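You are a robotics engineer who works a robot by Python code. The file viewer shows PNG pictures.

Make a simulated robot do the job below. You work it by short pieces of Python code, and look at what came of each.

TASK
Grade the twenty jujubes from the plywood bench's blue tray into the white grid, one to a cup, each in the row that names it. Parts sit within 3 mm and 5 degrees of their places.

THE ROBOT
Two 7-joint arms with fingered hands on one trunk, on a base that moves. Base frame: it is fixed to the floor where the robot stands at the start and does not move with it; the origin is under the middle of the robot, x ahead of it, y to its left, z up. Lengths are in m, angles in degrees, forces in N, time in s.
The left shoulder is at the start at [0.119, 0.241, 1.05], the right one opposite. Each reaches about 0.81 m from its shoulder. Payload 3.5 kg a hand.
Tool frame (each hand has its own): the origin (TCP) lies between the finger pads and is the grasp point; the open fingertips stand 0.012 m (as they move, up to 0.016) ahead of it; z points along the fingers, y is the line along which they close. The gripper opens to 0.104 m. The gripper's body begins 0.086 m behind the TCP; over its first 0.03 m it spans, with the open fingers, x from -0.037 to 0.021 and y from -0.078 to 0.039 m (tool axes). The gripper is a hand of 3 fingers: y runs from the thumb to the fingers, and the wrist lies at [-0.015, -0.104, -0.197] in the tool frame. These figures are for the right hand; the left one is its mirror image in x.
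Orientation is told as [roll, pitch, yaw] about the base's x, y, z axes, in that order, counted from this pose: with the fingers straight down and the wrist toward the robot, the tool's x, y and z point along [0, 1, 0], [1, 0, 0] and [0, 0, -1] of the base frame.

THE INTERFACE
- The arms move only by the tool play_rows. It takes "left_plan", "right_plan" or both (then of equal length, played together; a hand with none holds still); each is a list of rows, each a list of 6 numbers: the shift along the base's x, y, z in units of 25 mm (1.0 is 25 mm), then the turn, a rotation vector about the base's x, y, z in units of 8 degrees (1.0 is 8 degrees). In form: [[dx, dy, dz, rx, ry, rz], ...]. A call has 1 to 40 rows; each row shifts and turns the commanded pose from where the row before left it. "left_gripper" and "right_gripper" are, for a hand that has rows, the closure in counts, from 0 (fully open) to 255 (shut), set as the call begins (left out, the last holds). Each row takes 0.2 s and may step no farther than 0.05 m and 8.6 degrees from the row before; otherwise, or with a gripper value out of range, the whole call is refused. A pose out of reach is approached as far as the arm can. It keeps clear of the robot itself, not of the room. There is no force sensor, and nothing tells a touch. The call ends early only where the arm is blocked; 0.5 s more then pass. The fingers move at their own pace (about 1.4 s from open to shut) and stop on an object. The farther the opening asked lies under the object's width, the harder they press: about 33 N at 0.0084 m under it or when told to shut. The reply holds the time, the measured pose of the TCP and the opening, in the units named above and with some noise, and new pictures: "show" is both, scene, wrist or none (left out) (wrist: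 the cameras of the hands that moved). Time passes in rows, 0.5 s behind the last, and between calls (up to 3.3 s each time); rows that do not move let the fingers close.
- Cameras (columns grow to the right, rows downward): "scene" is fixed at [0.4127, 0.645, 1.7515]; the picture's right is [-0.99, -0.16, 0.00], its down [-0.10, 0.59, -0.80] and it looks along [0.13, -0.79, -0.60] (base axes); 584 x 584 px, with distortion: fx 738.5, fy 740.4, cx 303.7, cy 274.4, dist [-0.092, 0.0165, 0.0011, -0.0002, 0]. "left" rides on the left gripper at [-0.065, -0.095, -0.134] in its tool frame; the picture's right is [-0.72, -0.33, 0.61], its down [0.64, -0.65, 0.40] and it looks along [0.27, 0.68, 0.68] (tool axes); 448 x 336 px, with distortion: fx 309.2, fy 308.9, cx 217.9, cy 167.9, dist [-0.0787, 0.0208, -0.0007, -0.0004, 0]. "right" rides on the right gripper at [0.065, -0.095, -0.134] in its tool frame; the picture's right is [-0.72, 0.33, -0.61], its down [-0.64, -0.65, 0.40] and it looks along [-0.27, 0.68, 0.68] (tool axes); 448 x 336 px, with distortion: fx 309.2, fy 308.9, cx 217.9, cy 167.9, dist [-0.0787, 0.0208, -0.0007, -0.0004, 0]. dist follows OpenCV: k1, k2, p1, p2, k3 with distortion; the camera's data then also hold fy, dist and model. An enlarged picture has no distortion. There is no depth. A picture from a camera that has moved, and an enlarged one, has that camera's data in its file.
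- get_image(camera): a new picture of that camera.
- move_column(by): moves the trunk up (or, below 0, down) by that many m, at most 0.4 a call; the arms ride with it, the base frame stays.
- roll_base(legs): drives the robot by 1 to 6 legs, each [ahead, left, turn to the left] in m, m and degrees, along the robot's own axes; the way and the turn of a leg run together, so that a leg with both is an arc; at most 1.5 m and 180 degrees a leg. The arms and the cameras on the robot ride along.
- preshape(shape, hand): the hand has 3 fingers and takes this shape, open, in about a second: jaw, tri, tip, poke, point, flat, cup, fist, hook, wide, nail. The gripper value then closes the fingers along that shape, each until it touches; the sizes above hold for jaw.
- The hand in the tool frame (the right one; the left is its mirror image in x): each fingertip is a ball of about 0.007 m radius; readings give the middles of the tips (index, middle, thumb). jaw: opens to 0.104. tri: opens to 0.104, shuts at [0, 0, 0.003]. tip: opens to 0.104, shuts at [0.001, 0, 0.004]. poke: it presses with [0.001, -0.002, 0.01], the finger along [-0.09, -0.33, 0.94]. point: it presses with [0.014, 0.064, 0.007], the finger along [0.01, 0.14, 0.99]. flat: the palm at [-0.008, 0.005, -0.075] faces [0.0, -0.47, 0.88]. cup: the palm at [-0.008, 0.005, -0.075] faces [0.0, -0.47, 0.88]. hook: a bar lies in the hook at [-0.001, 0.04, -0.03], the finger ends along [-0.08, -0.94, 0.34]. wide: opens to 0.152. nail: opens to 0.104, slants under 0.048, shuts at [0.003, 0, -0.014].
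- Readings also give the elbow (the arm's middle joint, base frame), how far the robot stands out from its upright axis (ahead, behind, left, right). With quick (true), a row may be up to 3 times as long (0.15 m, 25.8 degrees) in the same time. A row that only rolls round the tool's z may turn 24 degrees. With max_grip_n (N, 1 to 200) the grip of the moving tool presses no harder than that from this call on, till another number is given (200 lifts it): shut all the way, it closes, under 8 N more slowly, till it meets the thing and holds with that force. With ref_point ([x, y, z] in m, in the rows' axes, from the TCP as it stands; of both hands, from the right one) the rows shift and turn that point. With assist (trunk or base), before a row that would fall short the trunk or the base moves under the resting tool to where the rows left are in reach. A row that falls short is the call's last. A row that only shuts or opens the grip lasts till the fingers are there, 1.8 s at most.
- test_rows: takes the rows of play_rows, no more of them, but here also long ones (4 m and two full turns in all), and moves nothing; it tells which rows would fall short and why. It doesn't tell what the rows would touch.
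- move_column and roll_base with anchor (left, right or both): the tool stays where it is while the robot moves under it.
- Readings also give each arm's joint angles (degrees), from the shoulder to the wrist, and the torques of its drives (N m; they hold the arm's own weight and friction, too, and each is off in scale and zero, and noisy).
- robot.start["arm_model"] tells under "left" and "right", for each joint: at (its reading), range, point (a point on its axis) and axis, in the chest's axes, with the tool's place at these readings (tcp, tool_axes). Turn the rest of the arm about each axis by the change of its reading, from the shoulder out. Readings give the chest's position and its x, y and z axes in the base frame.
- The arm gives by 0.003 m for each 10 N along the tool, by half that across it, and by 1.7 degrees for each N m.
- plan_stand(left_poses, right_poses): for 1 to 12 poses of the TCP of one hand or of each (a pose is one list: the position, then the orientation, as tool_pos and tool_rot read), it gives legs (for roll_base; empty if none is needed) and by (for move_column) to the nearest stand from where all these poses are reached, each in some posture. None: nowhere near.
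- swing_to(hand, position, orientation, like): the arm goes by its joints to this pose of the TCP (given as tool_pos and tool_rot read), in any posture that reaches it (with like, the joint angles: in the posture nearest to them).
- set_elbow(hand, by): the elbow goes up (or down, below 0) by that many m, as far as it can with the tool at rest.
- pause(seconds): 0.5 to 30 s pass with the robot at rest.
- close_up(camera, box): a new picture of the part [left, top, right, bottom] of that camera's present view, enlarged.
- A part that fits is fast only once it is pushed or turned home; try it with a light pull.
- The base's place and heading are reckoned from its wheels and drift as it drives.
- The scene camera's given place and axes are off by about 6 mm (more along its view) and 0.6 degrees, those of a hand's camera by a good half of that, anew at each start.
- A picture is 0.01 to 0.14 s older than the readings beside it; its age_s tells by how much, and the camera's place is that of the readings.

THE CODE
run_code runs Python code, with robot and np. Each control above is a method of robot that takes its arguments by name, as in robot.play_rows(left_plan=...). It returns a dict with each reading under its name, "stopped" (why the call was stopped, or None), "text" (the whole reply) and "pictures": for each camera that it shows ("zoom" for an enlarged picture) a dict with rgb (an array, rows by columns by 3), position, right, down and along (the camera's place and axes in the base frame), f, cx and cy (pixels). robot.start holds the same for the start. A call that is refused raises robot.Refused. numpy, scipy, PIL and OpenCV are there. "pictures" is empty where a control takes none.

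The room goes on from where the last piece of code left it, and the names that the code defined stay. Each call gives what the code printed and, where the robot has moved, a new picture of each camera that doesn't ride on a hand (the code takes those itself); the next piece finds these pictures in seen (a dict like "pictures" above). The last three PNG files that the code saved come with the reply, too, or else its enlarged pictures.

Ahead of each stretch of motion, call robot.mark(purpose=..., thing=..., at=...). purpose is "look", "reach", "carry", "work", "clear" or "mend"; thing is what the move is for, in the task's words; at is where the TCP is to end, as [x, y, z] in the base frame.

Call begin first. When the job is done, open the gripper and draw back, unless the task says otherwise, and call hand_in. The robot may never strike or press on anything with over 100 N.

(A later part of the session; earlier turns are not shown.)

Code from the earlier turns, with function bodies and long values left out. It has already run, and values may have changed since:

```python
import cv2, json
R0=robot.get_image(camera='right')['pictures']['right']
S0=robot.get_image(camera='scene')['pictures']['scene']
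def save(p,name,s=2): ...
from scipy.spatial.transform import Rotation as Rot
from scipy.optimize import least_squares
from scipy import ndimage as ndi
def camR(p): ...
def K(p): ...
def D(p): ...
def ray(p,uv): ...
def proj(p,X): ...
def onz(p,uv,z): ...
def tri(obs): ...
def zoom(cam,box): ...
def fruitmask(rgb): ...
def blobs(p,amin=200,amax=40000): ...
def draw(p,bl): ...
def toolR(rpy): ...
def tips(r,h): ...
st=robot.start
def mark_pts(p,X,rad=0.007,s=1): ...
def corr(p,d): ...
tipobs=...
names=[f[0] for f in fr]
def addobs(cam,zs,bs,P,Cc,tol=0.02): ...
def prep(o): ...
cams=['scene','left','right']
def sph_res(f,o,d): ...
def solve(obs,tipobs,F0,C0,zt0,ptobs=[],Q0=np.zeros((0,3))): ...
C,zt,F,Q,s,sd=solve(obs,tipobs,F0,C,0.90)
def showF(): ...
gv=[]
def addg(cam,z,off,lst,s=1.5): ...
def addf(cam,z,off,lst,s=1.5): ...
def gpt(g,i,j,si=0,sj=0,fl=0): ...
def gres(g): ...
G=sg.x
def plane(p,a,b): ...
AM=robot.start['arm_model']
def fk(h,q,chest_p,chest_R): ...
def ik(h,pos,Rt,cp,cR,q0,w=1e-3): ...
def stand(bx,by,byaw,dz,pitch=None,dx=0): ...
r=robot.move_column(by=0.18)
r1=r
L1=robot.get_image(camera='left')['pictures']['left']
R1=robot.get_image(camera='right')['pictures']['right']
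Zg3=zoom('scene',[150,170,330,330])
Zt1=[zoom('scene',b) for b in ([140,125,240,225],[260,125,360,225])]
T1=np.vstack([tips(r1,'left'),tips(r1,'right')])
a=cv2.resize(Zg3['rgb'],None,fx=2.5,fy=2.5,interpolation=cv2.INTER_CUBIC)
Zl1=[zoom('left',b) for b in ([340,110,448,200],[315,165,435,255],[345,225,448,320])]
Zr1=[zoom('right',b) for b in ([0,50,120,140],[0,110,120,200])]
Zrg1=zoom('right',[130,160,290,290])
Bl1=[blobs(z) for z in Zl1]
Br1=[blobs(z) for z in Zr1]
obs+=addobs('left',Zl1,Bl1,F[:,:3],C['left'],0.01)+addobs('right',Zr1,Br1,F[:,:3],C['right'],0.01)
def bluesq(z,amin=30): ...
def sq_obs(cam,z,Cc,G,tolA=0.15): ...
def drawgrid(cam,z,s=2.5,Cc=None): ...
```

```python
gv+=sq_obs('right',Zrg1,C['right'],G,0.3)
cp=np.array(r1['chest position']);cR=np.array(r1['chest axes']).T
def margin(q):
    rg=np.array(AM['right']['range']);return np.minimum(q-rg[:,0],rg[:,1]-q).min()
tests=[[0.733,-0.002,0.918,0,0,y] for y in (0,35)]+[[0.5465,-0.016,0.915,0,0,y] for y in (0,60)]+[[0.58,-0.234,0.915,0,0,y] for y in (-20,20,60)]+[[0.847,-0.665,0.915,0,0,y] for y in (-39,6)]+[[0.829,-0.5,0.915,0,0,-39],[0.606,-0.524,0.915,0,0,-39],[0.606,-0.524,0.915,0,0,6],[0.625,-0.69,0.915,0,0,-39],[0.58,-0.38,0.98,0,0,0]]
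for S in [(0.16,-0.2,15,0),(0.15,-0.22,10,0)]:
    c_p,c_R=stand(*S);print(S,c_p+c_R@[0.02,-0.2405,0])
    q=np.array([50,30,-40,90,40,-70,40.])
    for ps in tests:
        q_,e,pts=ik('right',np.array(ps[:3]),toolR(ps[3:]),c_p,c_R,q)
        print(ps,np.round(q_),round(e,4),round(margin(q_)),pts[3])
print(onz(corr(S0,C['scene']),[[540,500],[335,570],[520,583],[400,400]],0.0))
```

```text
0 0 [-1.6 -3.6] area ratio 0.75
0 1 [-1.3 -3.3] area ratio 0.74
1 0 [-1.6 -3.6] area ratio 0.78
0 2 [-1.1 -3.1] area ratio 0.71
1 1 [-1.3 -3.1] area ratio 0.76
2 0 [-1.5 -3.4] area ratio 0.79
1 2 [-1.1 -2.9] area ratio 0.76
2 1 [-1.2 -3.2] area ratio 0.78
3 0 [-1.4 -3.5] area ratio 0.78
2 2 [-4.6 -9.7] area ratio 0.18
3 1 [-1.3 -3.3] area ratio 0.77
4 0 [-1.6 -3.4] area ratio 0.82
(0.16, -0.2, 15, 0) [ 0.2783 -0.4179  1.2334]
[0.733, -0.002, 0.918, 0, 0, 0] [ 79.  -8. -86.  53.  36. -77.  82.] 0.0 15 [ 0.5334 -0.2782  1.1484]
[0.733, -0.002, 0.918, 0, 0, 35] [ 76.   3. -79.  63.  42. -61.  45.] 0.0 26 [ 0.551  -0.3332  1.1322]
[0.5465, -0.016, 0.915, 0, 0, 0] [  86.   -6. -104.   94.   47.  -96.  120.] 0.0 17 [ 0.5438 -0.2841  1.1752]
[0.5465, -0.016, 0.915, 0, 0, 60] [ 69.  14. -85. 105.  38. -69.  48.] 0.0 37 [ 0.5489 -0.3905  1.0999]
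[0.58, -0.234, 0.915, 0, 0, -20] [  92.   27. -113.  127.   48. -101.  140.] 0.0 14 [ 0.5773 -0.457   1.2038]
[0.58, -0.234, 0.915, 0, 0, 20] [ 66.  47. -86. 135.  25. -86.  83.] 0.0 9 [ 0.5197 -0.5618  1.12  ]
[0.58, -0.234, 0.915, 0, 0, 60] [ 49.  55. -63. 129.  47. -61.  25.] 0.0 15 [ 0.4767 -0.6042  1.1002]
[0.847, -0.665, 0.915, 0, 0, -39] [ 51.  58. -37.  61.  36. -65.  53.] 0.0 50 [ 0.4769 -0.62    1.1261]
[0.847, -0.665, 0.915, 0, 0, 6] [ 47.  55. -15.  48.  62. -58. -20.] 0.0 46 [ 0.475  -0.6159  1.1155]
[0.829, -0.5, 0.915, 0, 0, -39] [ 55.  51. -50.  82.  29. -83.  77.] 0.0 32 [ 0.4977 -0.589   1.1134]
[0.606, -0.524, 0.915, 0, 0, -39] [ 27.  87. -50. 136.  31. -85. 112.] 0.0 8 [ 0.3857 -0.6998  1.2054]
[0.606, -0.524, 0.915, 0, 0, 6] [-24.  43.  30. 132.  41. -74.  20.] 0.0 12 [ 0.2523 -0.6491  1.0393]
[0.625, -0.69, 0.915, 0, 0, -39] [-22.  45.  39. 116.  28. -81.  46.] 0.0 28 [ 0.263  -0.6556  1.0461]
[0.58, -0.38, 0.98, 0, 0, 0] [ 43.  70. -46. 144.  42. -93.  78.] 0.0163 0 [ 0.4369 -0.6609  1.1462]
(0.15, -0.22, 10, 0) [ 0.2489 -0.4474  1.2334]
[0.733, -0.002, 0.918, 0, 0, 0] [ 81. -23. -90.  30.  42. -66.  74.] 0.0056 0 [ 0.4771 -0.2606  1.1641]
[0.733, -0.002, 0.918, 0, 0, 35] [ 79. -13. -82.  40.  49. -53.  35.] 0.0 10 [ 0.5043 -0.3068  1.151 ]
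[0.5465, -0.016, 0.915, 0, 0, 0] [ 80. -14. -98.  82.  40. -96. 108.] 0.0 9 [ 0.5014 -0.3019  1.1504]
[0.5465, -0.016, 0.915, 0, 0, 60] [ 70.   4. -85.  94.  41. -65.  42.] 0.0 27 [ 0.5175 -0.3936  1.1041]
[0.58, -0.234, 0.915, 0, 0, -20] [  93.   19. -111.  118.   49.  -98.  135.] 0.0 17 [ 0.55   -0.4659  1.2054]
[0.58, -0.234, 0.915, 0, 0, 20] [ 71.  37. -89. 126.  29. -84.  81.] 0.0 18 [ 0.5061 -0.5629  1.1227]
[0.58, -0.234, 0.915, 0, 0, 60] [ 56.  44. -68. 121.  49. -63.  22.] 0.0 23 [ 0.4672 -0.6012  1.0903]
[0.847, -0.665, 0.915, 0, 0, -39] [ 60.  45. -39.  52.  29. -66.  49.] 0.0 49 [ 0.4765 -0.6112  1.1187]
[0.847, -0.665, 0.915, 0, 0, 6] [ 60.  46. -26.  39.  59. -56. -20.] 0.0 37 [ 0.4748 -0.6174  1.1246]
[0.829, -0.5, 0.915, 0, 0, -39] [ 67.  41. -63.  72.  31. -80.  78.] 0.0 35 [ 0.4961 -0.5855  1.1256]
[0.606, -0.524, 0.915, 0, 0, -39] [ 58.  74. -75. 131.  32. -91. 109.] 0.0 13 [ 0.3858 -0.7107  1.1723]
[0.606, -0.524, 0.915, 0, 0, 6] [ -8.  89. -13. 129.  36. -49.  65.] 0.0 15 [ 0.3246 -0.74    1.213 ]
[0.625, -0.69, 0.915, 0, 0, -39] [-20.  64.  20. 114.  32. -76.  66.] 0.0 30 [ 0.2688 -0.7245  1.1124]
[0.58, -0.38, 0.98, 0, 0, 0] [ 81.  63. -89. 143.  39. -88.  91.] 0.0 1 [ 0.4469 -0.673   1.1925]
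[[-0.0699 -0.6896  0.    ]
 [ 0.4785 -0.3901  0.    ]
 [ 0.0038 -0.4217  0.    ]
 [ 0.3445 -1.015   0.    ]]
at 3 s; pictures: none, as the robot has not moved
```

```python
robot.mark(purpose='reach',thing='jujubes in the blue tray',at=[0.662,-0.419,1.318])
r2=robot.roll_base(legs=[[0.117,-0.21,15]]);print(r2['text'])
L2=robot.get_image(camera='left')['pictures']['left'];R2=robot.get_image(camera='right')['pictures']['right']
save(np.hstack([L2['rgb'],R2['rgb']]),'m.png',2)
```

```text
time_s: 5.0
left_tool_pos: [0.6809, -0.025, 1.3719]
left_tool_rot: [0.0, -0.3, 15.1]
left_grip_width: 0.1035
left_shape: jaw
left_fingertips: [[-0.0055, 0.058, 0.0024], [0.0101, 0.0585, 0.0037], [-0.0008, -0.0582, 0.002]]
left_joint angles: [118.8, -9.0, -39.6, 44.1, 38.9, -111.1, 36.0]
left_joint torques: [13.3, 1.47, 2.91, 2.57, -0.23, 0.33, 0.07]
left_elbow: [0.4098, 0.0638, 1.3668]
right_tool_pos: [0.6655, -0.4143, 1.319]
right_tool_rot: [0.0, 0.2, 15.3]
right_grip_width: 0.1037
right_shape: jaw
right_fingertips: [[0.0053, 0.0583, 0.003], [-0.011, 0.059, 0.0038], [-0.0005, -0.0583, 0.002]]
right_joint angles: [107.7, 58.2, -44.3, 99.3, 80.0, -115.3, 33.6]
right_joint torques: [9.08, -2.11, 4.49, -0.38, -0.36, 0.62, 0.1]
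right_elbow: [0.4924, -0.5965, 1.29]
trunk travel left (down, up): [-0.329, 0.425]
robot x, y, heading: [0.1444, -0.1916, 15.2]
stands out: [0.635, 0.24, 0.301, 0.561]
chest position: [0.1831, -0.1781, 1.2356]
chest axes: [[0.9595, 0.2616, -0.1049], [-0.2631, 0.9648, -0.0003], [0.1011, 0.0279, 0.9945]]
at 5 s; pictures: scene, m.png
```

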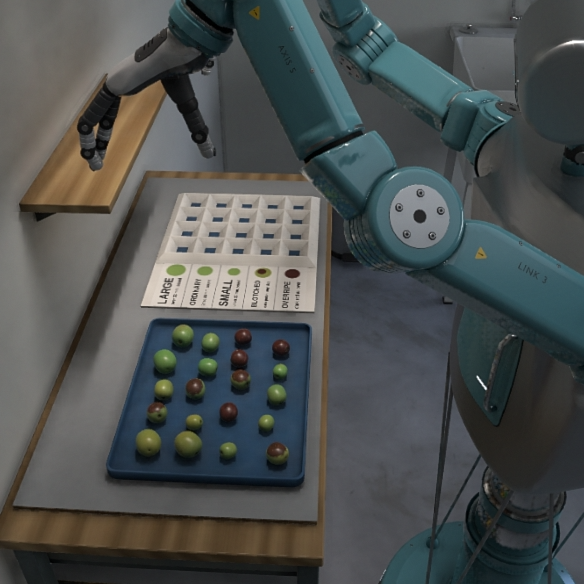

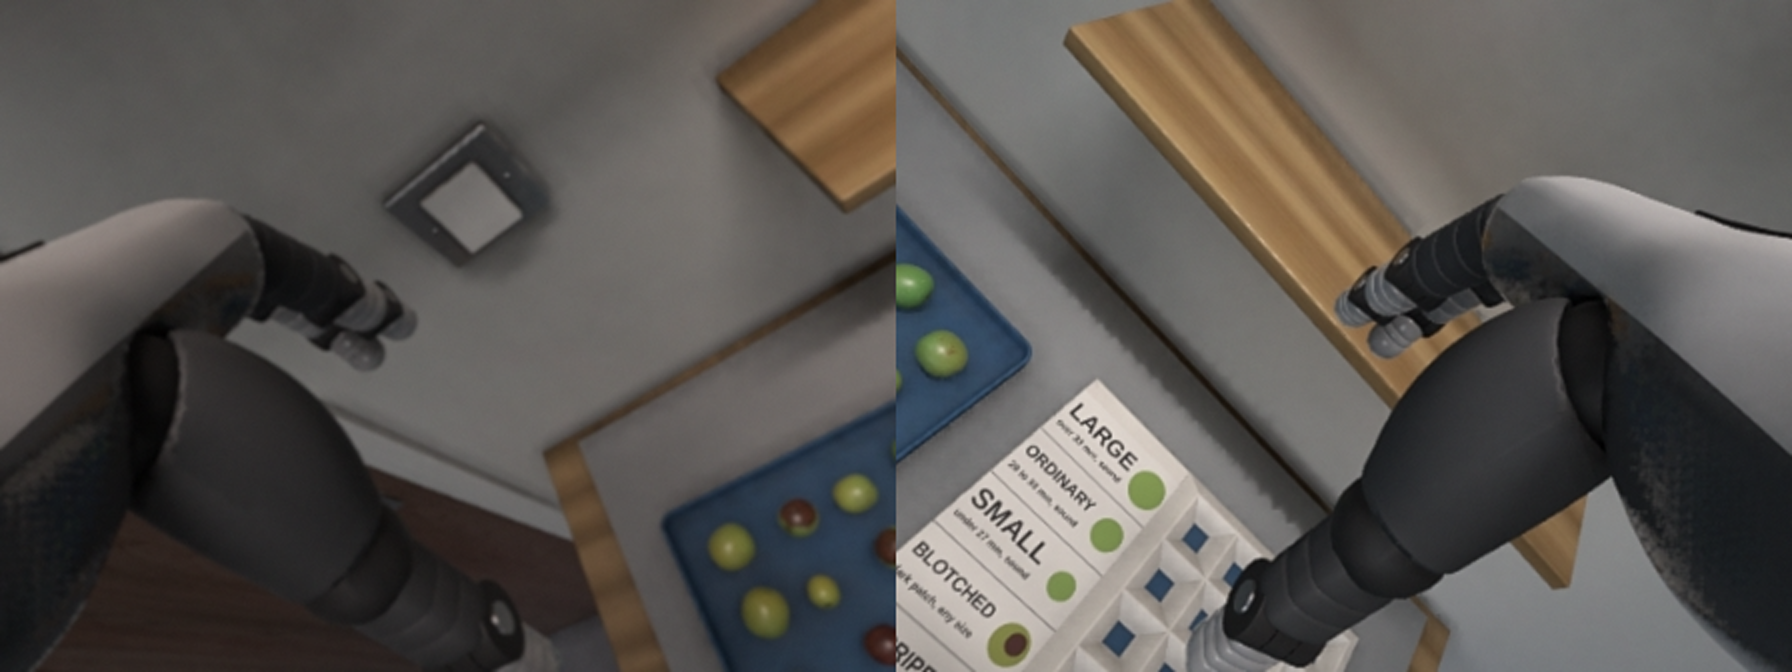

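```python
T2=np.vstack([tips(r2,'left'),tips(r2,'right')])
Zt2=[zoom('scene',b) for b in ([50,105,150,205],[160,90,260,190])]
save(np.hstack([mark_pts(corr(z,C['scene']),T2) for z in Zt2]),'m2.png',1.5)
Zl2=[zoom('left',b) for b in ([335,225,448,336],)]
Zr2=[zoom('right',b) for b in ([0,115,100,205],)]
Zrg2=zoom('right',[70,226,216,336])
Bl2=[blobs(z) for z in Zl2];Br2=[blobs(z) for z in Zr2]
obs1=addobs('left',Zl2,Bl2,F[:,:3],C['left'],0.015)+addobs('right',Zr2,Br2,F[:,:3],C['right'],0.015)
print([(o[0],names[o[3]]) for o in obs1])
gv1=sq_obs('right',Zrg2,C['right'],G,0.3)
save(drawgrid('right',Zrg2,3),'m.png',1)
```

```text
[('left', 'O3'), ('left', 'B3'), ('left', 'L3'), ('left', 'S2'), ('left', 'L4'), ('right', 'L1')]
0 0 [ 1.6 -0.2] area ratio 0.83
0 1 [-1.7 -2.9] area ratio 0.53
1 0 [ 1.4 -0.2] area ratio 0.86
1 1 [-4.4 -8.4] area ratio 0.24
2 0 [ 1.4 -0. ] area ratio 0.87
at 5 s; pictures: m2.png, m.png
```

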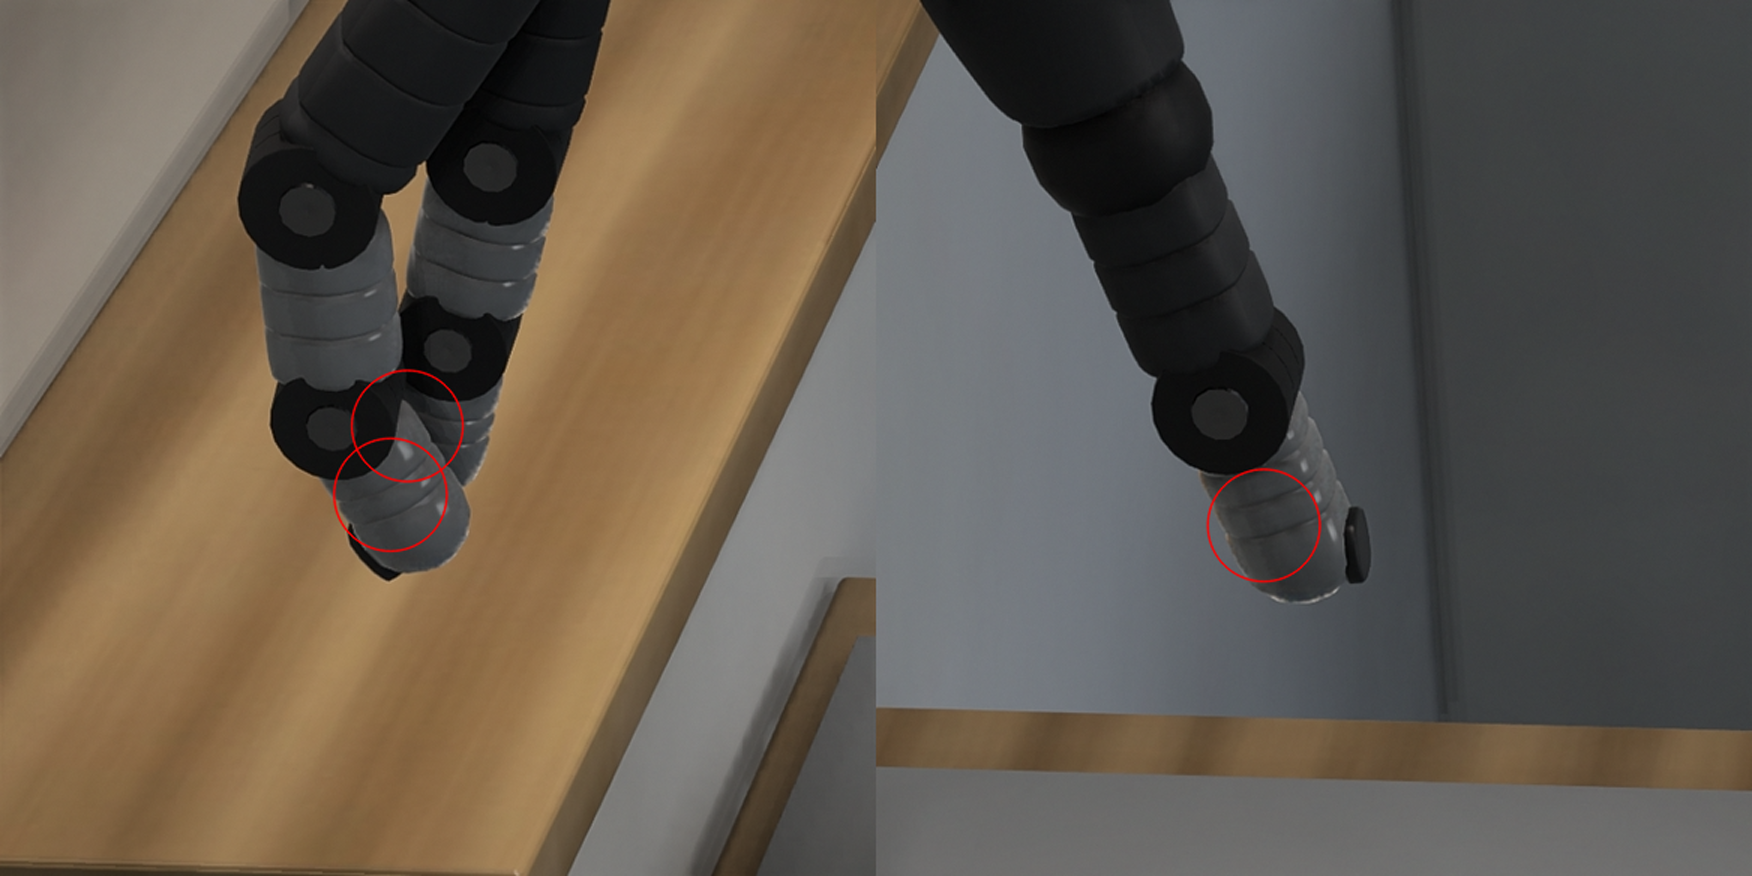

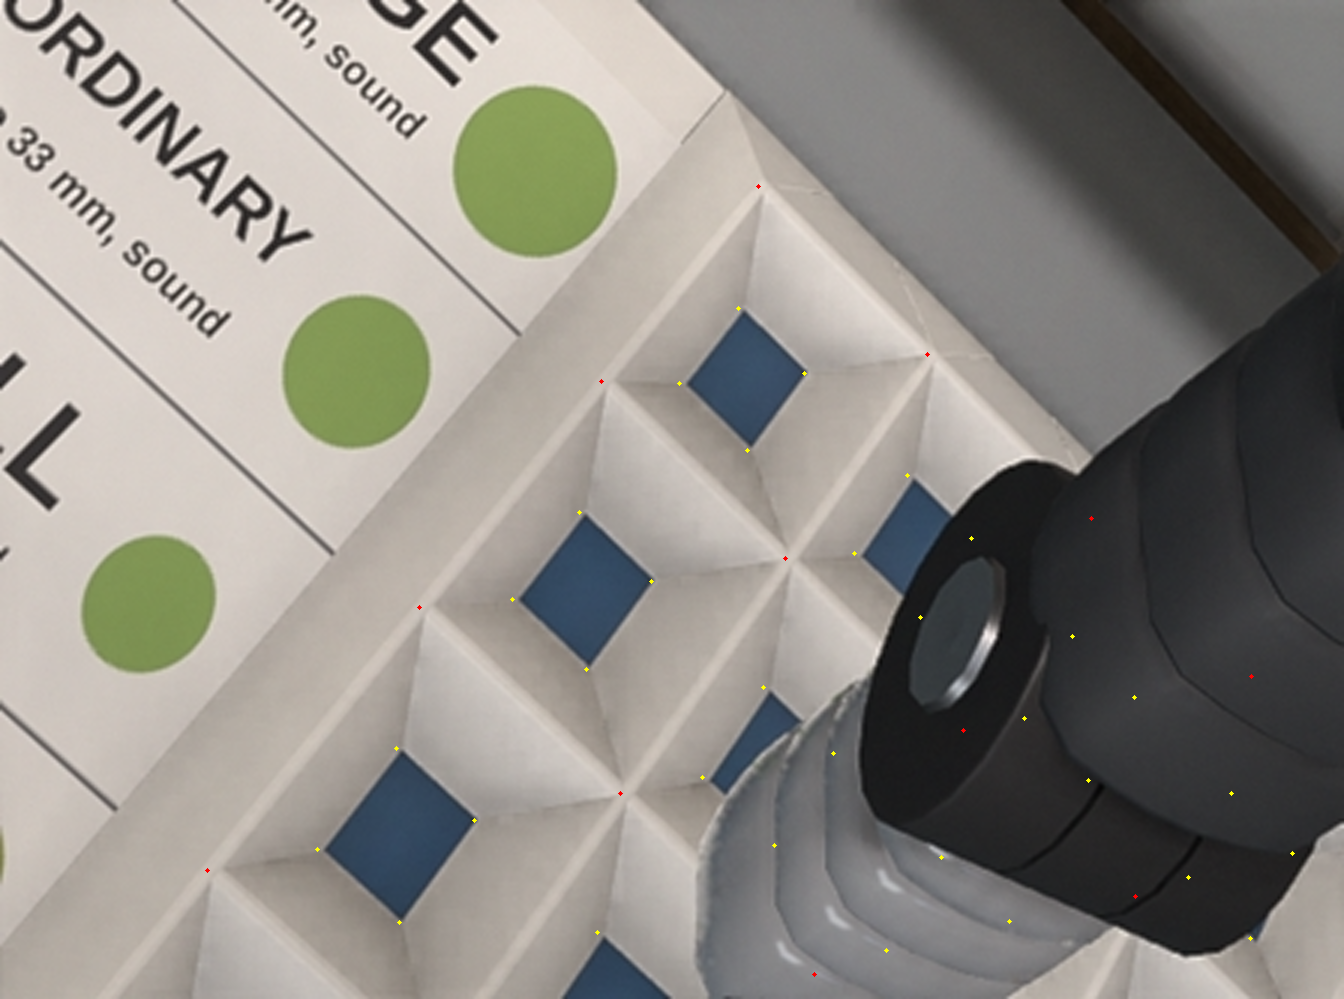

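```python
import time
t0=time.time()
# observation stores: each with epoch flag
FO=[(o,0) for o in obs]+[(o,1) for o in obs1]
GO=[(g,0) for g in gv]+[(g,1) for g in gv1]
h=lambda u,v:((u+.5)/1.5-.5,(v+.5)/1.5-.5)
TO=[(t,0) for t in tipobs]+[(('scene',Zt1[0],h(476,522),T1[1],5),0),(('scene',Zt1[1],h(437,549),T1[2],5),0),(('scene',Zt2[0],h(413,517),T2[1],5),1),(('scene',Zt2[1],h(417,547),T2[2],5),1)]
PIV=np.array([0.68,-0.35,0])
def o2t(Tr):
    Rz=Rot.from_rotvec([0,0,Tr[2]]).as_matrix()
    return Rz,PIV+[Tr[0],Tr[1],0]-Rz@PIV
def nrm(z,uv):
    n=cv2.undistortPoints(np.asarray(uv,float).reshape(-1,1,2),K(z),D(z)).reshape(-1,2)
    n=np.c_[n,np.ones(len(n))];return n/np.linalg.norm(n,axis=1,keepdims=True)
def BA(C,Tr,zt,F,G,iters=12):
    views={};vl=[]
    def vid(cam,z,ep):
        key=(cam,0) if cam=='scene' else (cam,)+tuple(np.round(z['position']/0.004).astype(int))
        if cam!='scene':
            for k,(c,pos,Rm,e) in enumerate(vl):
                if c==cam and e==ep and np.linalg.norm(pos-z['position'])<0.002 and np.abs(Rm-camR(z)).max()<0.005: return k
        elif key in views: return views[key]
        views[key]=len(vl);vl.append((cam,np.asarray(z['position']),camR(z),0 if cam=='scene' else ep));return len(vl)-1
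    fv=[];fn=[];fi=[]
    for o,ep in FO:
        cam,pos,Rm,n,i=prep(o);k=vid(cam,o[1],ep);fv+=[k]*len(n);fn.append(n);fi+=[i]*len(n)
    fv=np.array(fv);fn=np.vstack(fn);fi=np.array(fi)
    g_v=np.array([vid(g[0],g[1],ep) for g,ep in GO]);g_n=np.vstack([nrm(g[1],g[2]) for g,ep in GO]);g_i=np.array([g[3:] for g,ep in GO],float)
    g_s=np.array([1.2/g[1]['f'] for g,ep in GO])
    t_v=np.array([vid(t[0],t[1],ep) for t,ep in TO]);t_n=np.vstack([nrm(t[1],t[2]) for t,ep in TO]);t_X=np.array([t[3] for t,ep in TO]);t_e=np.array([ep for t,ep in TO]);t_s=np.array([t[4]/t[1]['f'] for t,ep in TO])
    t_own=np.array([t[0]!='scene' for t,ep in TO])
    nv=len(vl);vc=np.array([cams.index(v[0]) for v in vl]);vp=np.array([v[1] for v in vl]);vR=np.array([v[2] for v in vl]);ve=np.array([v[3] for v in vl])
    def unpack(x): return x[:18].reshape(3,6),x[18:21],x[21],x[22:142].reshape(20,6),x[142:150],x[150:].reshape(nv,6)
    def poses(Cc,N,Tr):
        d=Cc[vc]+N
        P=vp+np.einsum('kji,kj->ki',vR,d[:,:3]);Rm=Rot.from_rotvec(d[:,3:]).as_matrix()@vR
        Rz,t=o2t(Tr);m=ve==1
        P[m]=P[m]@Rz.T+t;Rm[m]=Rm[m]@Rz.T
        return P,Rm
    def res(x,parts=False):
        Cc,Tr,zt,F,G,N=unpack(x)
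        P,Rm=poses(Cc,N,Tr);Rz,t=o2t(Tr)
        d=np.einsum('kj,kji->ki',fn,Rm[fv]);o=P[fv]-F[fi,:3];f=F[fi];c,s=np.cos(f[:,3]),np.sin(f[:,3])
        M=lambda v:np.c_[(c*v[:,0]+s*v[:,1])/f[:,4],(-s*v[:,0]+c*v[:,1])/f[:,5],v[:,2]/f[:,5]]
        oo,dd=M(o),M(d)
        r1=(np.linalg.norm(np.cross(oo,dd),axis=1)/np.linalg.norm(dd,axis=1)-1)*f[:,5]/0.0012
        a=-((g_i[:,0]-2.5)*G[3]+g_i[:,2]*G[7]);b=-((g_i[:,1]-2)*G[4]+g_i[:,3]*G[7]);c2,s2=np.cos(G[2]),np.sin(G[2])
        X=np.c_[G[0]+c2*a-s2*b,G[1]+s2*a+c2*b,np.where(g_i[:,4]>0,G[6],G[5])]
        v=np.einsum('kij,kj->ki',Rm[g_v],X-P[g_v]);v/=np.linalg.norm(v,axis=1,keepdims=True)
        r2=((v-g_n)/g_s[:,None]).ravel()
        P0_,Rm0=poses(Cc,N*0,Tr)
        X=np.where(t_e[:,None]==1,t_X@Rz.T+t,t_X)
        v=np.einsum('kij,kj->ki',Rm0[t_v],X-P0_[t_v]);v/=np.linalg.norm(v,axis=1,keepdims=True)
        r3=((v-t_n)/t_s[:,None]).ravel()
        sN=np.where(vc[:,None]==0,1e-5,np.array([.0004,.0004,.0004,.0012,.0012,.0012]))
        r=[r1,r2,r3,Cc[0]/np.array([.006,.006,.012,.0105,.0105,.0105]),(Cc[1:]/np.array([.0035,.0035,.006,.006,.006,.006])).ravel(),(N/sN).ravel(),Tr/np.array([.01,.01,.01]),(F[:,2]-F[:,5]-zt)/0.0007,(F[:,4]/F[:,5]-1.11)/0.04,[(G[3]-G[4])/0.0001]]
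        return r if parts else np.concatenate(r)
    x0=np.r_[np.concatenate([C[c] for c in cams]),Tr,zt,F.ravel(),G,np.zeros(nv*6)]
    s=least_squares(res,x0,loss='soft_l1',f_scale=1.5,x_scale='jac',max_nfev=iters)
    Cc,Tr,zt,F,G,N=unpack(s.x);sd=np.sqrt(np.diag(np.linalg.pinv(s.jac.T@s.jac,rcond=1e-15)))
    print('rms',[round(float(np.sqrt(np.mean(np.square(p)))),2) for p in res(s.x,True)]);print('sd T',sd[18:21],'zt',sd[21],'G',sd[142:150])
    print('nuis mm/mrad',np.round(N*1000,1))
    return {c:Cc[k].copy() for k,c in enumerate(cams)},Tr.copy(),zt,F.copy(),G.copy()
C,Tr,zt,F,G=BA(C,np.zeros(3),zt,F,G)
print(C,Tr,zt,G);showF();print(time.time()-t0)
```

```text
rms [0.29, 0.56, 0.45, 0.84, 0.67, 0.43, 0.3, 0.53, 1.09, 0.49]
sd T [0.0009 0.0008 0.0021] zt 0.0011090559413697379 G [0.0015 0.0015 0.0025 0.0001 0.0002 0.0014 0.0014 0.0001]
nuis mm/mrad [[ 0.  -0.   0.  -0.  -0.   0. ]
 [-0.2 -0.   0.  -0.2  0.8 -0.4]
 [-0.2 -0.1  0.2 -1.   0.5  0.3]
 [ 0.3  0.1 -0.1  1.  -1.6  0.3]
 [ 0.  -0.  -0.3  0.9  0.1 -0.4]
 [ 0.  -0.   0.1 -0.4  0.1  0.1]
 [ 0.2 -0.   0.   0.1 -1.   0.1]]
{'scene': array([-0.0014,  0.0094,  0.0007,  0.0029, -0.0136,  0.0012]), 'left': array([ 0.0017, -0.0019,  0.001 ,  0.0047, -0.0091, -0.0005]), 'right': array([ 0.0003,  0.0007, -0.0001,  0.0059, -0.0057, -0.0005])} [-0.0018  0.0029  0.004 ] 0.8961853287704685 [ 0.726  -0.5951  0.1118  0.0559  0.0559  0.9071  0.8935  0.0107]
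L1 [ 0.747  -0.2332  0.9137] 93 len 39.2 dia 35.6
O1 [ 0.6982 -0.2275  0.9107] 90 len 32.0 dia 29.1
V1 [ 0.6474 -0.2509  0.91  ] 29 len 28.3 dia 26.5
V2 [ 0.5799 -0.2347  0.9101] 149 len 29.0 dia 26.8
L2 [ 0.7585 -0.1687  0.914 ] 135 len 40.1 dia 35.9
O2 [ 0.6878 -0.1703  0.9105] 172 len 32.8 dia 29.0
V3 [ 0.6424 -0.199   0.9105] 161 len 28.7 dia 26.9
S1 [ 0.572  -0.1823  0.9076] 74 len 25.8 dia 23.2
B1 [ 0.6294 -0.1515  0.9111] 147 len 32.2 dia 29.9
O3 [ 0.7429 -0.111   0.9106] 106 len 32.3 dia 29.5
B2 [ 0.6947 -0.1202  0.9114] 43 len 30.0 dia 31.7
O4 [ 0.5679 -0.1292  0.9108] 107 len 32.5 dia 29.2
B3 [ 0.7387 -0.063   0.9111] 113 len 31.8 dia 29.7
S2 [ 0.6795 -0.057   0.9075] 179 len 25.8 dia 23.0
V4 [ 0.633  -0.0826  0.9103] 99 len 28.6 dia 27.0
S3 [ 0.5734 -0.0725  0.9079] 81 len 25.5 dia 23.1
L3 [ 0.7323 -0.0031  0.9139] 127 len 40.1 dia 36.3
L4 [ 0.675  -0.0098  0.9145] 164 len 40.1 dia 36.3
S4 [ 0.6174 -0.0131  0.9075] 39 len 25.5 dia 23.1
B4 [ 0.5462 -0.0165  0.9113] 156 len 32.7 dia 30.1
5.109038591384888
at 5 s; pictures: none, as the robot has not moved
```

```python
i=names.index('B2');F[i,3]=np.radians(120);F[i,4]=.0163;F[i,5]=.015
C,Tr,zt,F,G=BA(C,Tr,zt,F,G);print(F[i],np.degrees(F[i,3]))
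FING=[(0,0,.008),(.011,.005,.008),(.022,.010,.009),(.04,.014,.009)]
def width(f,psi):
    a=np.radians(psi)-f[3];return 2*np.hypot(f[4]*np.cos(a),f[5]*np.sin(a))
def fspheres(c,psi,w):
    y=np.array([np.cos(np.radians(psi)),np.sin(np.radians(psi)),0]);x=np.array([-y[1],y[0],0])
    P=[];Rr=[]
    for lx,sg in ((0.001,-1),(0.007,1),(-0.0095,1)):
        for hh,o,rr in FING:
            P.append(c+x*lx+y*sg*(w/2+.0065+o)+[0,0,hh+.002]);Rr.append(rr)
    return np.array(P),np.array(Rr)
def clear(i,psi,rem,extra=.011):
    P,Rr=fspheres(F[i,:3],psi,width(F[i],psi)+extra);m=0.03
    for k in rem:
        if k==i: continue
        v=P-F[k,:3];c,s=np.cos(F[k,3]),np.sin(F[k,3]);dist=np.linalg.norm(v,axis=1)
        rad=dist/np.linalg.norm(np.c_[(c*v[:,0]+s*v[:,1])/F[k,4],(-s*v[:,0]+c*v[:,1])/F[k,5],v[:,2]/F[k,5]],axis=1)
        m=min(m,(dist-rad-Rr).min())
    return m
psis=np.arange(-30,76,15)
print('    ',psis)
for i,n in enumerate(names): print(n,'best',round((np.degrees(F[i,3]))%180-90),[round(clear(i,p,range(20))*1000) for p in psis])
```

```text
rms [0.28, 0.56, 0.44, 0.84, 0.67, 0.42, 0.3, 0.49, 0.59, 0.48]
sd T [0.0009 0.0008 0.0021] zt 0.0011077478049581753 G [0.0015 0.0015 0.0025 0.0001 0.0002 0.0014 0.0014 0.0001]
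nuis mm/mrad [[ 0.  -0.   0.  -0.  -0.   0. ]
 [-0.2 -0.   0.  -0.2  0.8 -0.4]
 [-0.2 -0.1  0.2 -1.   0.5  0.3]
 [ 0.3  0.1 -0.1  1.  -1.6  0.3]
 [ 0.   0.  -0.3  0.8  0.1 -0.4]
 [ 0.  -0.   0.1 -0.4  0.1  0.1]
 [ 0.2 -0.   0.   0.1 -0.9  0.1]]
[ 0.6948 -0.1203  0.9112  2.3682  0.0164  0.0149] 135.69065214170107
     [-30 -15   0  15  30  45  60  75]
L1 best 3 [3, -2, -2, 1, 7, 10, 6, 5]
O1 best 0 [-5, -6, -6, -7, -3, 3, 10, 7]
V1 best -61 [16, 10, 6, 4, 5, 4, 7, 3]
V2 best 59 [18, 19, 17, 19, 21, 16, 11, 7]
L2 best 45 [19, 17, 15, 16, 22, 17, 10, 6]
O2 best 82 [9, 7, 9, 7, 3, 3, -1, -1]
V3 best 71 [11, 10, 6, 3, 3, 2, 3, 1]
S1 best -16 [12, 18, 15, 13, 14, 11, 5, 1]
B1 best 57 [5, 8, 7, 10, 15, 18, 15, 8]
O3 best 16 [9, 5, 0, -2, 1, 6, 0, -4]
B2 best 46 [4, -1, -2, -1, -2, 0, 5, 1]
O4 best 17 [11, 12, 11, 14, 19, 14, 9, 8]
B3 best 23 [7, 13, 12, 15, 20, 13, 7, 1]
S2 best 89 [9, 7, 8, 6, 4, 3, -4, -7]
V4 best 9 [18, 13, 8, 7, 8, 6, 6, 10]
S3 best -9 [11, 12, 11, 11, 14, 17, 10, 6]
L3 best 37 [12, 4, -1, -2, 3, 10, 17, 11]
L4 best 74 [5, 0, -2, -2, -1, 3, 10, 5]
S4 best -51 [5, 1, 1, 0, 0, 4, 11, 18]
B4 best 66 [14, 19, 22, 21, 22, 27, 30, 27]
at 5 s; pictures: none, as the robot has not moved
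```

```python
def t2o(X):
    Rz,t=o2t(Tr);return (np.asarray(X)-t)@Rz
def to_true(X):
    Rz,t=o2t(Tr);return np.asarray(X)@Rz.T+t
def counts(w): return int(round(255*(1-w/0.104)))
def yawR(psi): return toolR([0,0,psi])
def pose_for(c,psi,off):
    # TCP (odometry frame) that puts tool point off at true point c
    ps=psi-np.degrees(Tr[2]);return t2o(c)-yawR(ps)@np.asarray(off),ps
def rows_from(cmd,Ps,Rs):
    rows=[];p,Rm=cmd
    for P,Rn in zip(Ps,Rs):
        rows.append(list((P-p)/0.025)+list(np.degrees(Rot.from_matrix(Rn@Rm.T).as_rotvec())/8));p,Rm=P,Rn
    return [[float(x) for x in r] for r in rows],(p,Rm)
def sample(path,vmax=0.044,v0=0.010,v1=0.003,acc=0.012,dec=0.009,ang=None):
    s=np.r_[0,np.cumsum(np.linalg.norm(np.diff(path,axis=0),axis=1))];L=s[-1]
    v=np.minimum(vmax,np.minimum(np.sqrt(v0**2*.25+2*acc*s),np.sqrt(v1**2*.1+2*dec*(L-s))))
    if ang is not None:
        g=np.abs(np.gradient(ang,s+np.arange(len(s))*1e-12))+1e-9;v=np.minimum(v,7.8/g)
    t=np.r_[0,np.cumsum(np.diff(s)/(0.5*(v[1:]+v[:-1])))]
    n=int(np.ceil(t[-1]));return np.interp(np.linspace(0,t[-1],n+1)[1:],t,np.arange(len(s)))
def at(arr,idx):
    arr=np.asarray(arr);k=np.arange(len(arr))
    return np.interp(idx,k,arr) if arr.ndim==1 else np.array([np.interp(idx,k,arr[:,j]) for j in range(arr.shape[1])]).T
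cmd=(np.array(r2['right_tool_pos']),toolR(r2['right_tool_rot']))
i=names.index('L2');psi=32
Pg,ps=pose_for(F[i,:3],psi,[-0.0015,0,0.007])
Pe=Pg+[0,0,0.05];u=np.linspace(0,1,300)[:,None]
B=[cmd[0],cmd[0]+[0,0.03,-0.12],Pe+[-0.01,-0.01,0.12],Pe]
path=(1-u)**3*B[0]+3*u*(1-u)**2*B[1]+3*u*u*(1-u)*B[2]+u**3*B[3]
idx=sample(path);Ps=at(path,idx);w=idx/299
rv=Rot.from_matrix(yawR(ps)@cmd[1].T).as_rotvec()
Rs=[Rot.from_rotvec(rv*x).as_matrix()@cmd[1] for x in w]
rows,cmd_new=rows_from(cmd,Ps,Rs);print(len(rows),Ps)
print(robot.test_rows(right_plan=rows)['text'])
```

```text
14 [[ 0.6657 -0.4113  1.3086]
 [ 0.6673 -0.4027  1.2879]
 [ 0.6721 -0.3857  1.2586]
 [ 0.6806 -0.3602  1.225 ]
 [ 0.6908 -0.3321  1.1935]
 [ 0.702  -0.3029  1.1632]
 [ 0.7137 -0.2736  1.1332]
 [ 0.7256 -0.2449  1.1028]
 [ 0.7373 -0.2177  1.0709]
 [ 0.7473 -0.1953  1.0389]
 [ 0.7542 -0.1811  1.0114]
 [ 0.758  -0.1739  0.99  ]
 [ 0.7597 -0.1713  0.9762]
 [ 0.7602 -0.1707  0.9709]]
every row is in reach
right fingertips at the last pose, as now bent (base frame): [[0.807, -0.135, 0.968], [0.817, -0.149, 0.967], [0.711, -0.202, 0.969]]
at 5 s; pictures: scene
```

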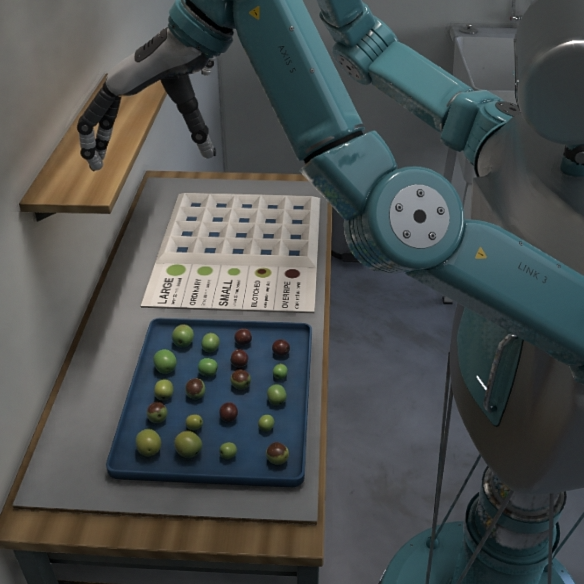

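```python
B=[cmd[0],cmd[0]+[-0.02,0.06,-0.16],Pe+[-0.07,-0.04,0.07],Pe]
path=(1-u)**3*B[0]+3*u*(1-u)**2*B[1]+3*u*u*(1-u)*B[2]+u**3*B[3]
idx=sample(path);Ps=at(path,idx);w=idx/299
Rs=[Rot.from_rotvec(rv*x).as_matrix()@cmd[1] for x in w]
rows,cmd_new=rows_from(cmd,Ps,Rs);print(Ps)
tx=robot.test_rows(right_plan=rows)['text'];print(tx)
assert 'every row is in reach' in tx
robot.mark(purpose='reach',thing='large jujube',at=[float(x) for x in Pg])
r3=robot.play_rows(right_plan=rows,right_gripper=counts(0.048),show='wrist');cmd=cmd_new
print(r3['text'],cmd[0],ps)
save(r3['pictures']['right'],'m.png',2)
```

```text
[[ 0.6643 -0.4104  1.3088]
 [ 0.6624 -0.4014  1.2879]
 [ 0.6608 -0.386   1.2567]
 [ 0.6613 -0.3643  1.2191]
 [ 0.6644 -0.3401  1.1827]
 [ 0.67   -0.3143  1.1477]
 [ 0.6783 -0.2874  1.114 ]
 [ 0.6893 -0.26    1.0816]
 [ 0.7033 -0.2327  1.0503]
 [ 0.7196 -0.2082  1.0217]
 [ 0.735  -0.1904  0.9997]
 [ 0.7479 -0.179   0.984 ]
 [ 0.7567 -0.1728  0.9745]
 [ 0.7602 -0.1707  0.9709]]
every row is in reach
right fingertips at the last pose, as now bent (base frame): [[0.808, -0.135, 0.968], [0.817, -0.149, 0.967], [0.711, -0.202, 0.969]]
time_s: 8.1
left_tool_pos: [0.6803, -0.0261, 1.3716]
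left_tool_rot: [0.0, -0.3, 15.1]
left_grip_width: 0.1035
left_shape: jaw
left_fingertips: [[-0.0055, 0.058, 0.0024], [0.0101, 0.0585, 0.0037], [-0.0008, -0.0582, 0.002]]
left_joint angles: [119.0, -9.1, -39.5, 43.9, 38.9, -111.1, 35.9]
left_joint torques: [13.16, 1.88, 2.94, 2.29, -0.34, 0.31, 0.04]
left_elbow: [0.4098, 0.0638, 1.3668]
right_tool_pos: [0.7628, -0.1707, 0.97]
right_tool_rot: [-0.2, 0.0, 31.7]
right_grip_width: 0.0479
right_shape: jaw
right_fingertips: [[0.006, 0.0318, 0.0047], [-0.0114, 0.0301, 0.0031], [-0.0004, -0.0308, 0.0029]]
right_joint angles: [75.5, 34.4, -71.8, 89.5, 50.6, -66.1, 38.7]
right_joint torques: [12.98, 0.48, 6.68, 2.32, -0.44, 0.71, 0.12]
right_elbow: [0.545, -0.4829, 1.1478]
right joints allow a turn about the tool's z of: [110.0, -80.0]
trunk travel left (down, up): [-0.329, 0.425]
robot x, y, heading: [0.1445, -0.1918, 15.2]
stands out: [0.667, 0.24, 0.301, 0.461]
chest position: [0.1831, -0.181, 1.2346]
chest axes: [[0.9594, 0.2616, -0.1058], [-0.2631, 0.9648, 0.0], [0.1021, 0.0279, 0.9944]] [ 0.7602 -0.1707  0.9709] 31.76995182988074
at 8 s; pictures: scene, m.png
```

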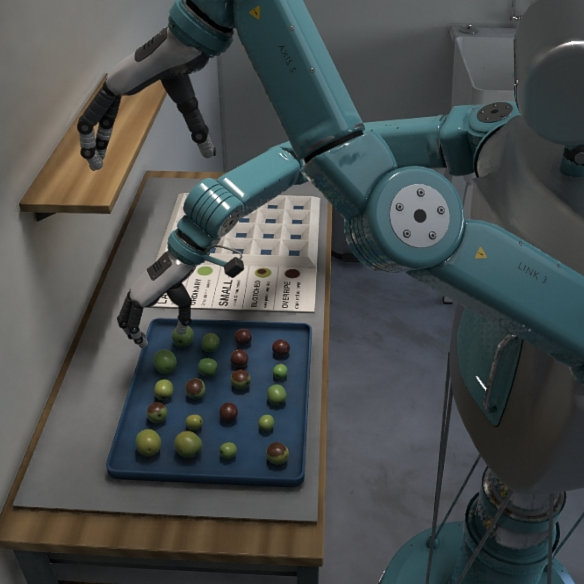

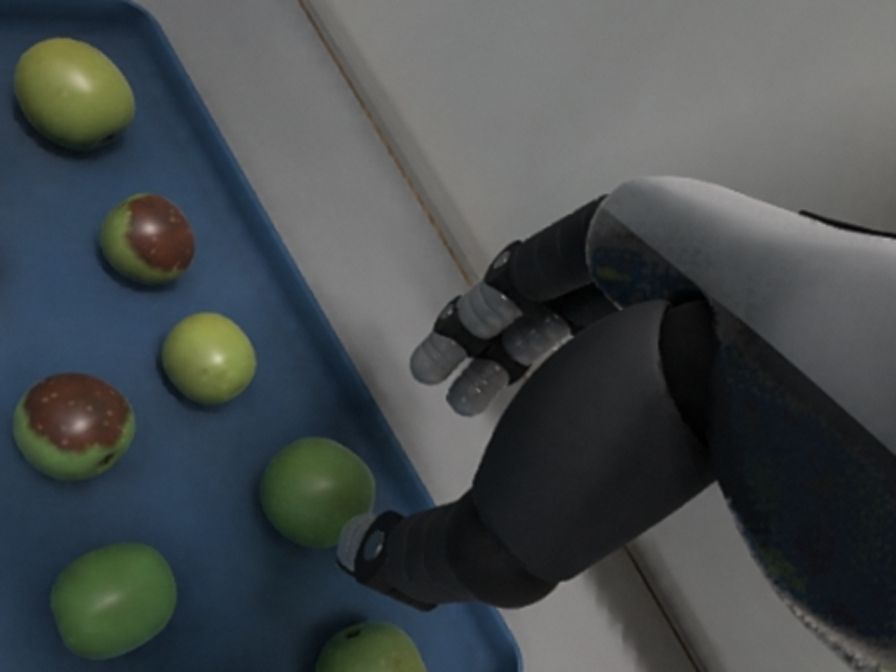

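```python
def meas(n=4):
    P=[];Rr=[];pics=[]
    for k in range(n):
        r=robot.get_image(camera='right');pics.append(r['pictures']['right'])
        if 'right_tool_pos' in r: P.append(r['right_tool_pos']);Rr.append(r['right_tool_rot'])
    return P,Rr,pics
P,Rr,pics=meas();print(P,Rr,[p['position'] for p in pics],[p['along'] for p in pics])
R3=pics[-1]
def oc(z,cam='right',ep=1):
    q=corr(z,C[cam])
    if ep and cam!='scene':
        Rz,t=o2t(Tr);q['position']=Rz@q['position']+t
        for k in ('right','down','along'): q[k]=Rz@q[k]
    return q
def sph_pts(f,q,n=60):
    c,s=np.cos(f[3]),np.sin(f[3]);M=np.array([[c,s,0],[-s,c,0],[0,0,1]])/np.array([f[4],f[5],f[5]])[:,None]
    o=M@(q['position']-f[:3]);d=np.linalg.norm(o);e=o/d;a=np.cross(e,[0.3,0.5,1]);a/=np.linalg.norm(a);b=np.cross(e,a)
    t=np.linspace(0,2*np.pi,n)[:,None];P=e/d+np.sqrt(1-1/d**2)*(a*np.cos(t)+b*np.sin(t))
    return proj(q,P@np.linalg.inv(M).T+f[:3])
def overlay(q,idx,s=2,extra=None,Ff=None):
    a=cv2.resize(q['rgb'],None,fx=s,fy=s,interpolation=cv2.INTER_CUBIC)
    for f in (F[list(idx)] if Ff is None else Ff):
        v=f[:3]-q['position']
        if v@q['along']/np.linalg.norm(v)<0.65: continue
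        cv2.polylines(a,[(((sph_pts(f,q)+.5)*s-.5)*8).astype(np.int32)],True,(255,255,0),1,cv2.LINE_AA,3)
    if extra is not None:
        for x in extra:
            cv2.polylines(a,[(((sph_pts(np.r_[x,0,.007,.007],q)+.5)*s-.5)*8).astype(np.int32)],True,(255,0,0),1,cv2.LINE_AA,3)
    return a
T3=tips(r3,'right')
save(overlay(oc(R3),range(20),3,to_true(T3)),'m.png',1)
Zt3=zoom('scene',[105,270,205,370])
save(overlay(oc(Zt3,'scene'),range(20),2,to_true(T3)),'m2.png',1)
```

```text
[] [] [array([ 0.6463, -0.1641,  1.105 ]), array([ 0.6463, -0.1641,  1.105 ]), array([ 0.6463, -0.1641,  1.105 ]), array([ 0.6463, -0.1641,  1.105 ])] [array([ 0.7246,  0.1291, -0.677 ]), array([ 0.7246,  0.1291, -0.677 ]), array([ 0.7246,  0.1291, -0.677 ]), array([ 0.7246,  0.1291, -0.677 ])]
at 8 s; pictures: m.png, m2.png
```

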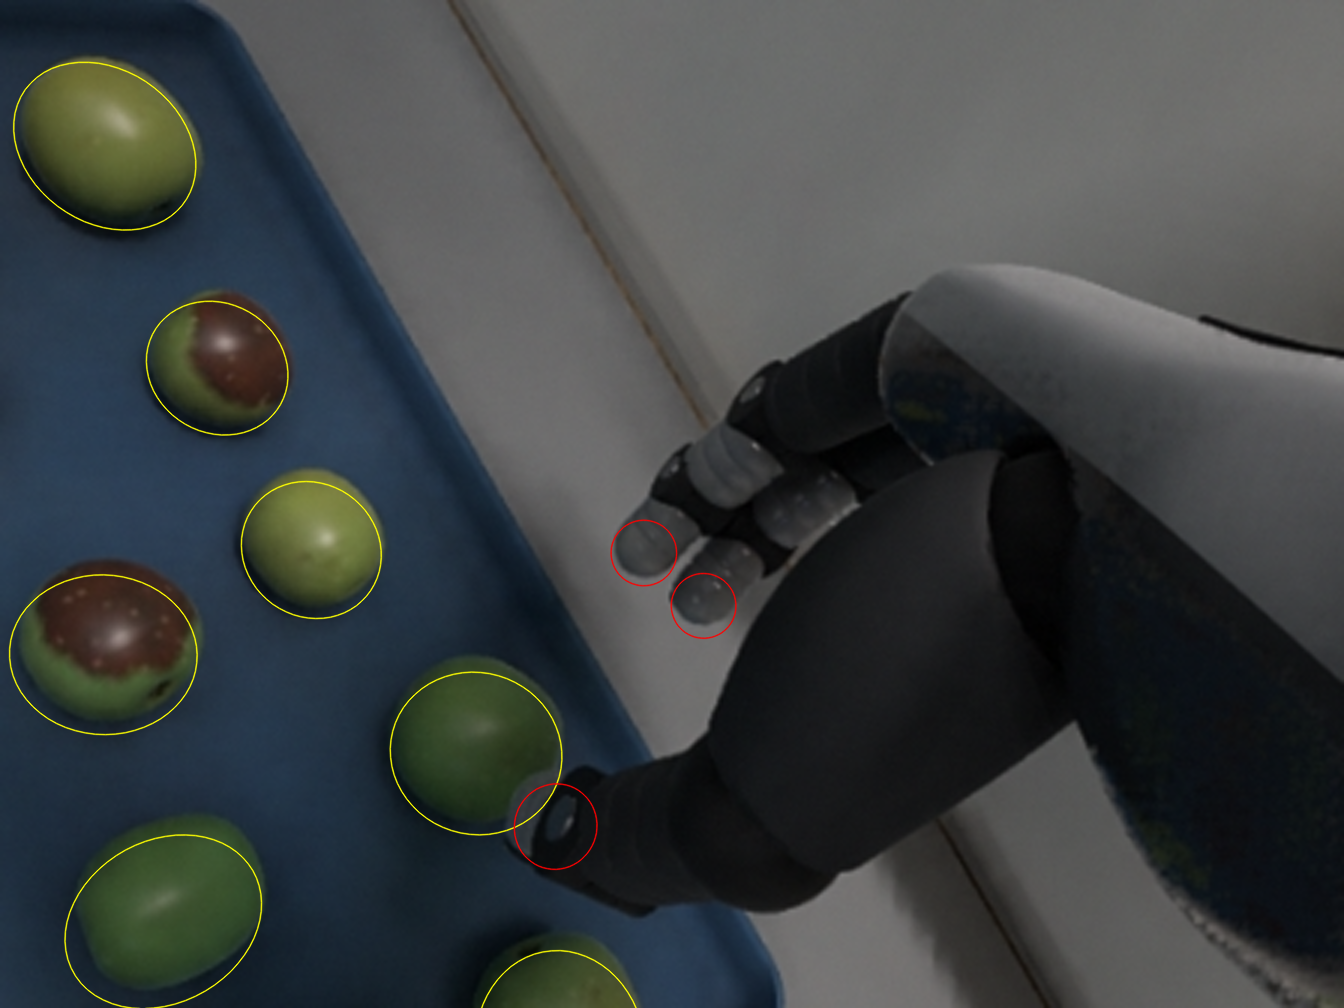

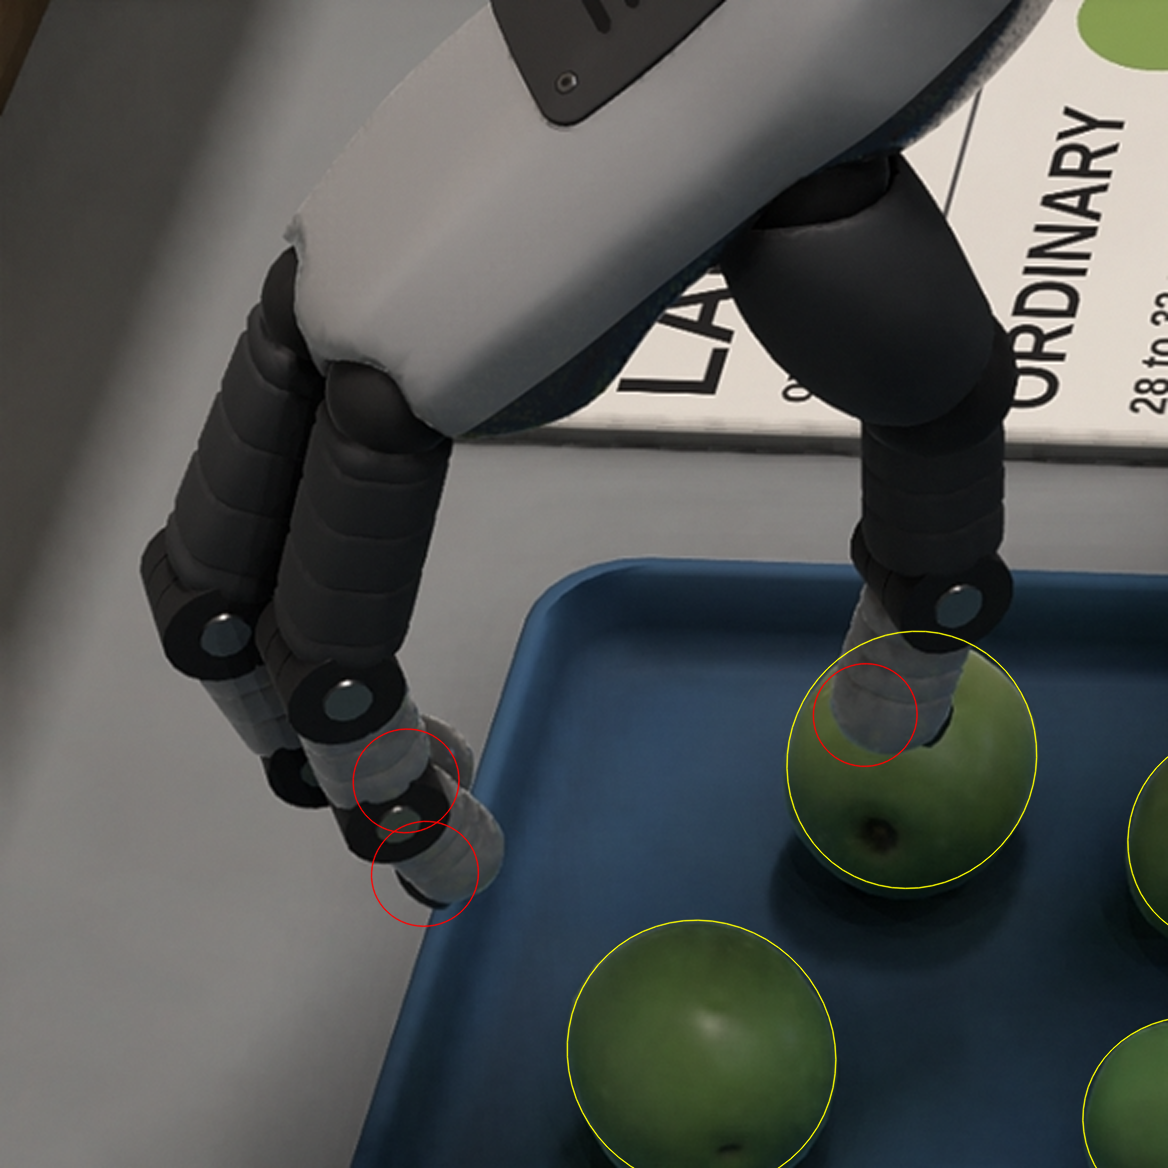

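```python
for r_,p_ in ((st,R0),(r1,R1),(r2,R2),(r3,R3),(r3,r3['pictures']['right'])):
    Rt=toolR(r_['right_tool_rot']);print(Rt.T@(p_['position']-r_['right_tool_pos']),Rt.T@p_['along'],Rt.T@p_['right'])
def fkr(r,h='right'): return fk(h,r[h+'_joint angles'],np.array(r['chest position']),np.array(r['chest axes']).T)[0]
for r_ in (st,r1,r2,r3): print(fkr(r_)-r_['right_tool_pos'])
Zh3=[zoom('right',[180,140,280,215]),zoom('right',[130,235,230,310])]
def gam(a,g=0.6): return (255*(a/255.)**g).astype(np.uint8)
save(gam(np.hstack([overlay(oc(z),[],2,to_true(T3)) for z in Zh3])),'m.png',1)
Zr3=[zoom('right',b) for b in ([0,5,160,150],[0,140,160,260],[10,205,200,336])]
Br3=[blobs(z) for z in Zr3]
save(np.hstack([draw(z,b) for z,b in zip(Zr3,Br3)]),'m2.png',1.3)
```

```text
[ 0.0653 -0.0962 -0.1341] [-0.2688  0.684   0.6782] [-0.7198  0.3253 -0.6132]
[ 0.0649 -0.0968 -0.1339] [-0.2665  0.6847  0.6784] [-0.7189  0.3276 -0.613 ]
[ 0.0665 -0.0951 -0.134 ] [-0.2692  0.6837  0.6783] [-0.7188  0.3259 -0.6139]
[ 0.0664 -0.0957 -0.1352] [-0.2686  0.6843  0.6779] [-0.7185  0.3265 -0.6142]
[ 0.0664 -0.0957 -0.1352] [-0.2686  0.6843  0.6779] [-0.7185  0.3265 -0.6142]
[0.0004 0.0007 0.0005]
[-0.001  -0.0008  0.0005]
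[0.0018 0.001  0.0003]
[-0.0006 -0.0027  0.0003]
at 8 s; pictures: m.png, m2.png
```

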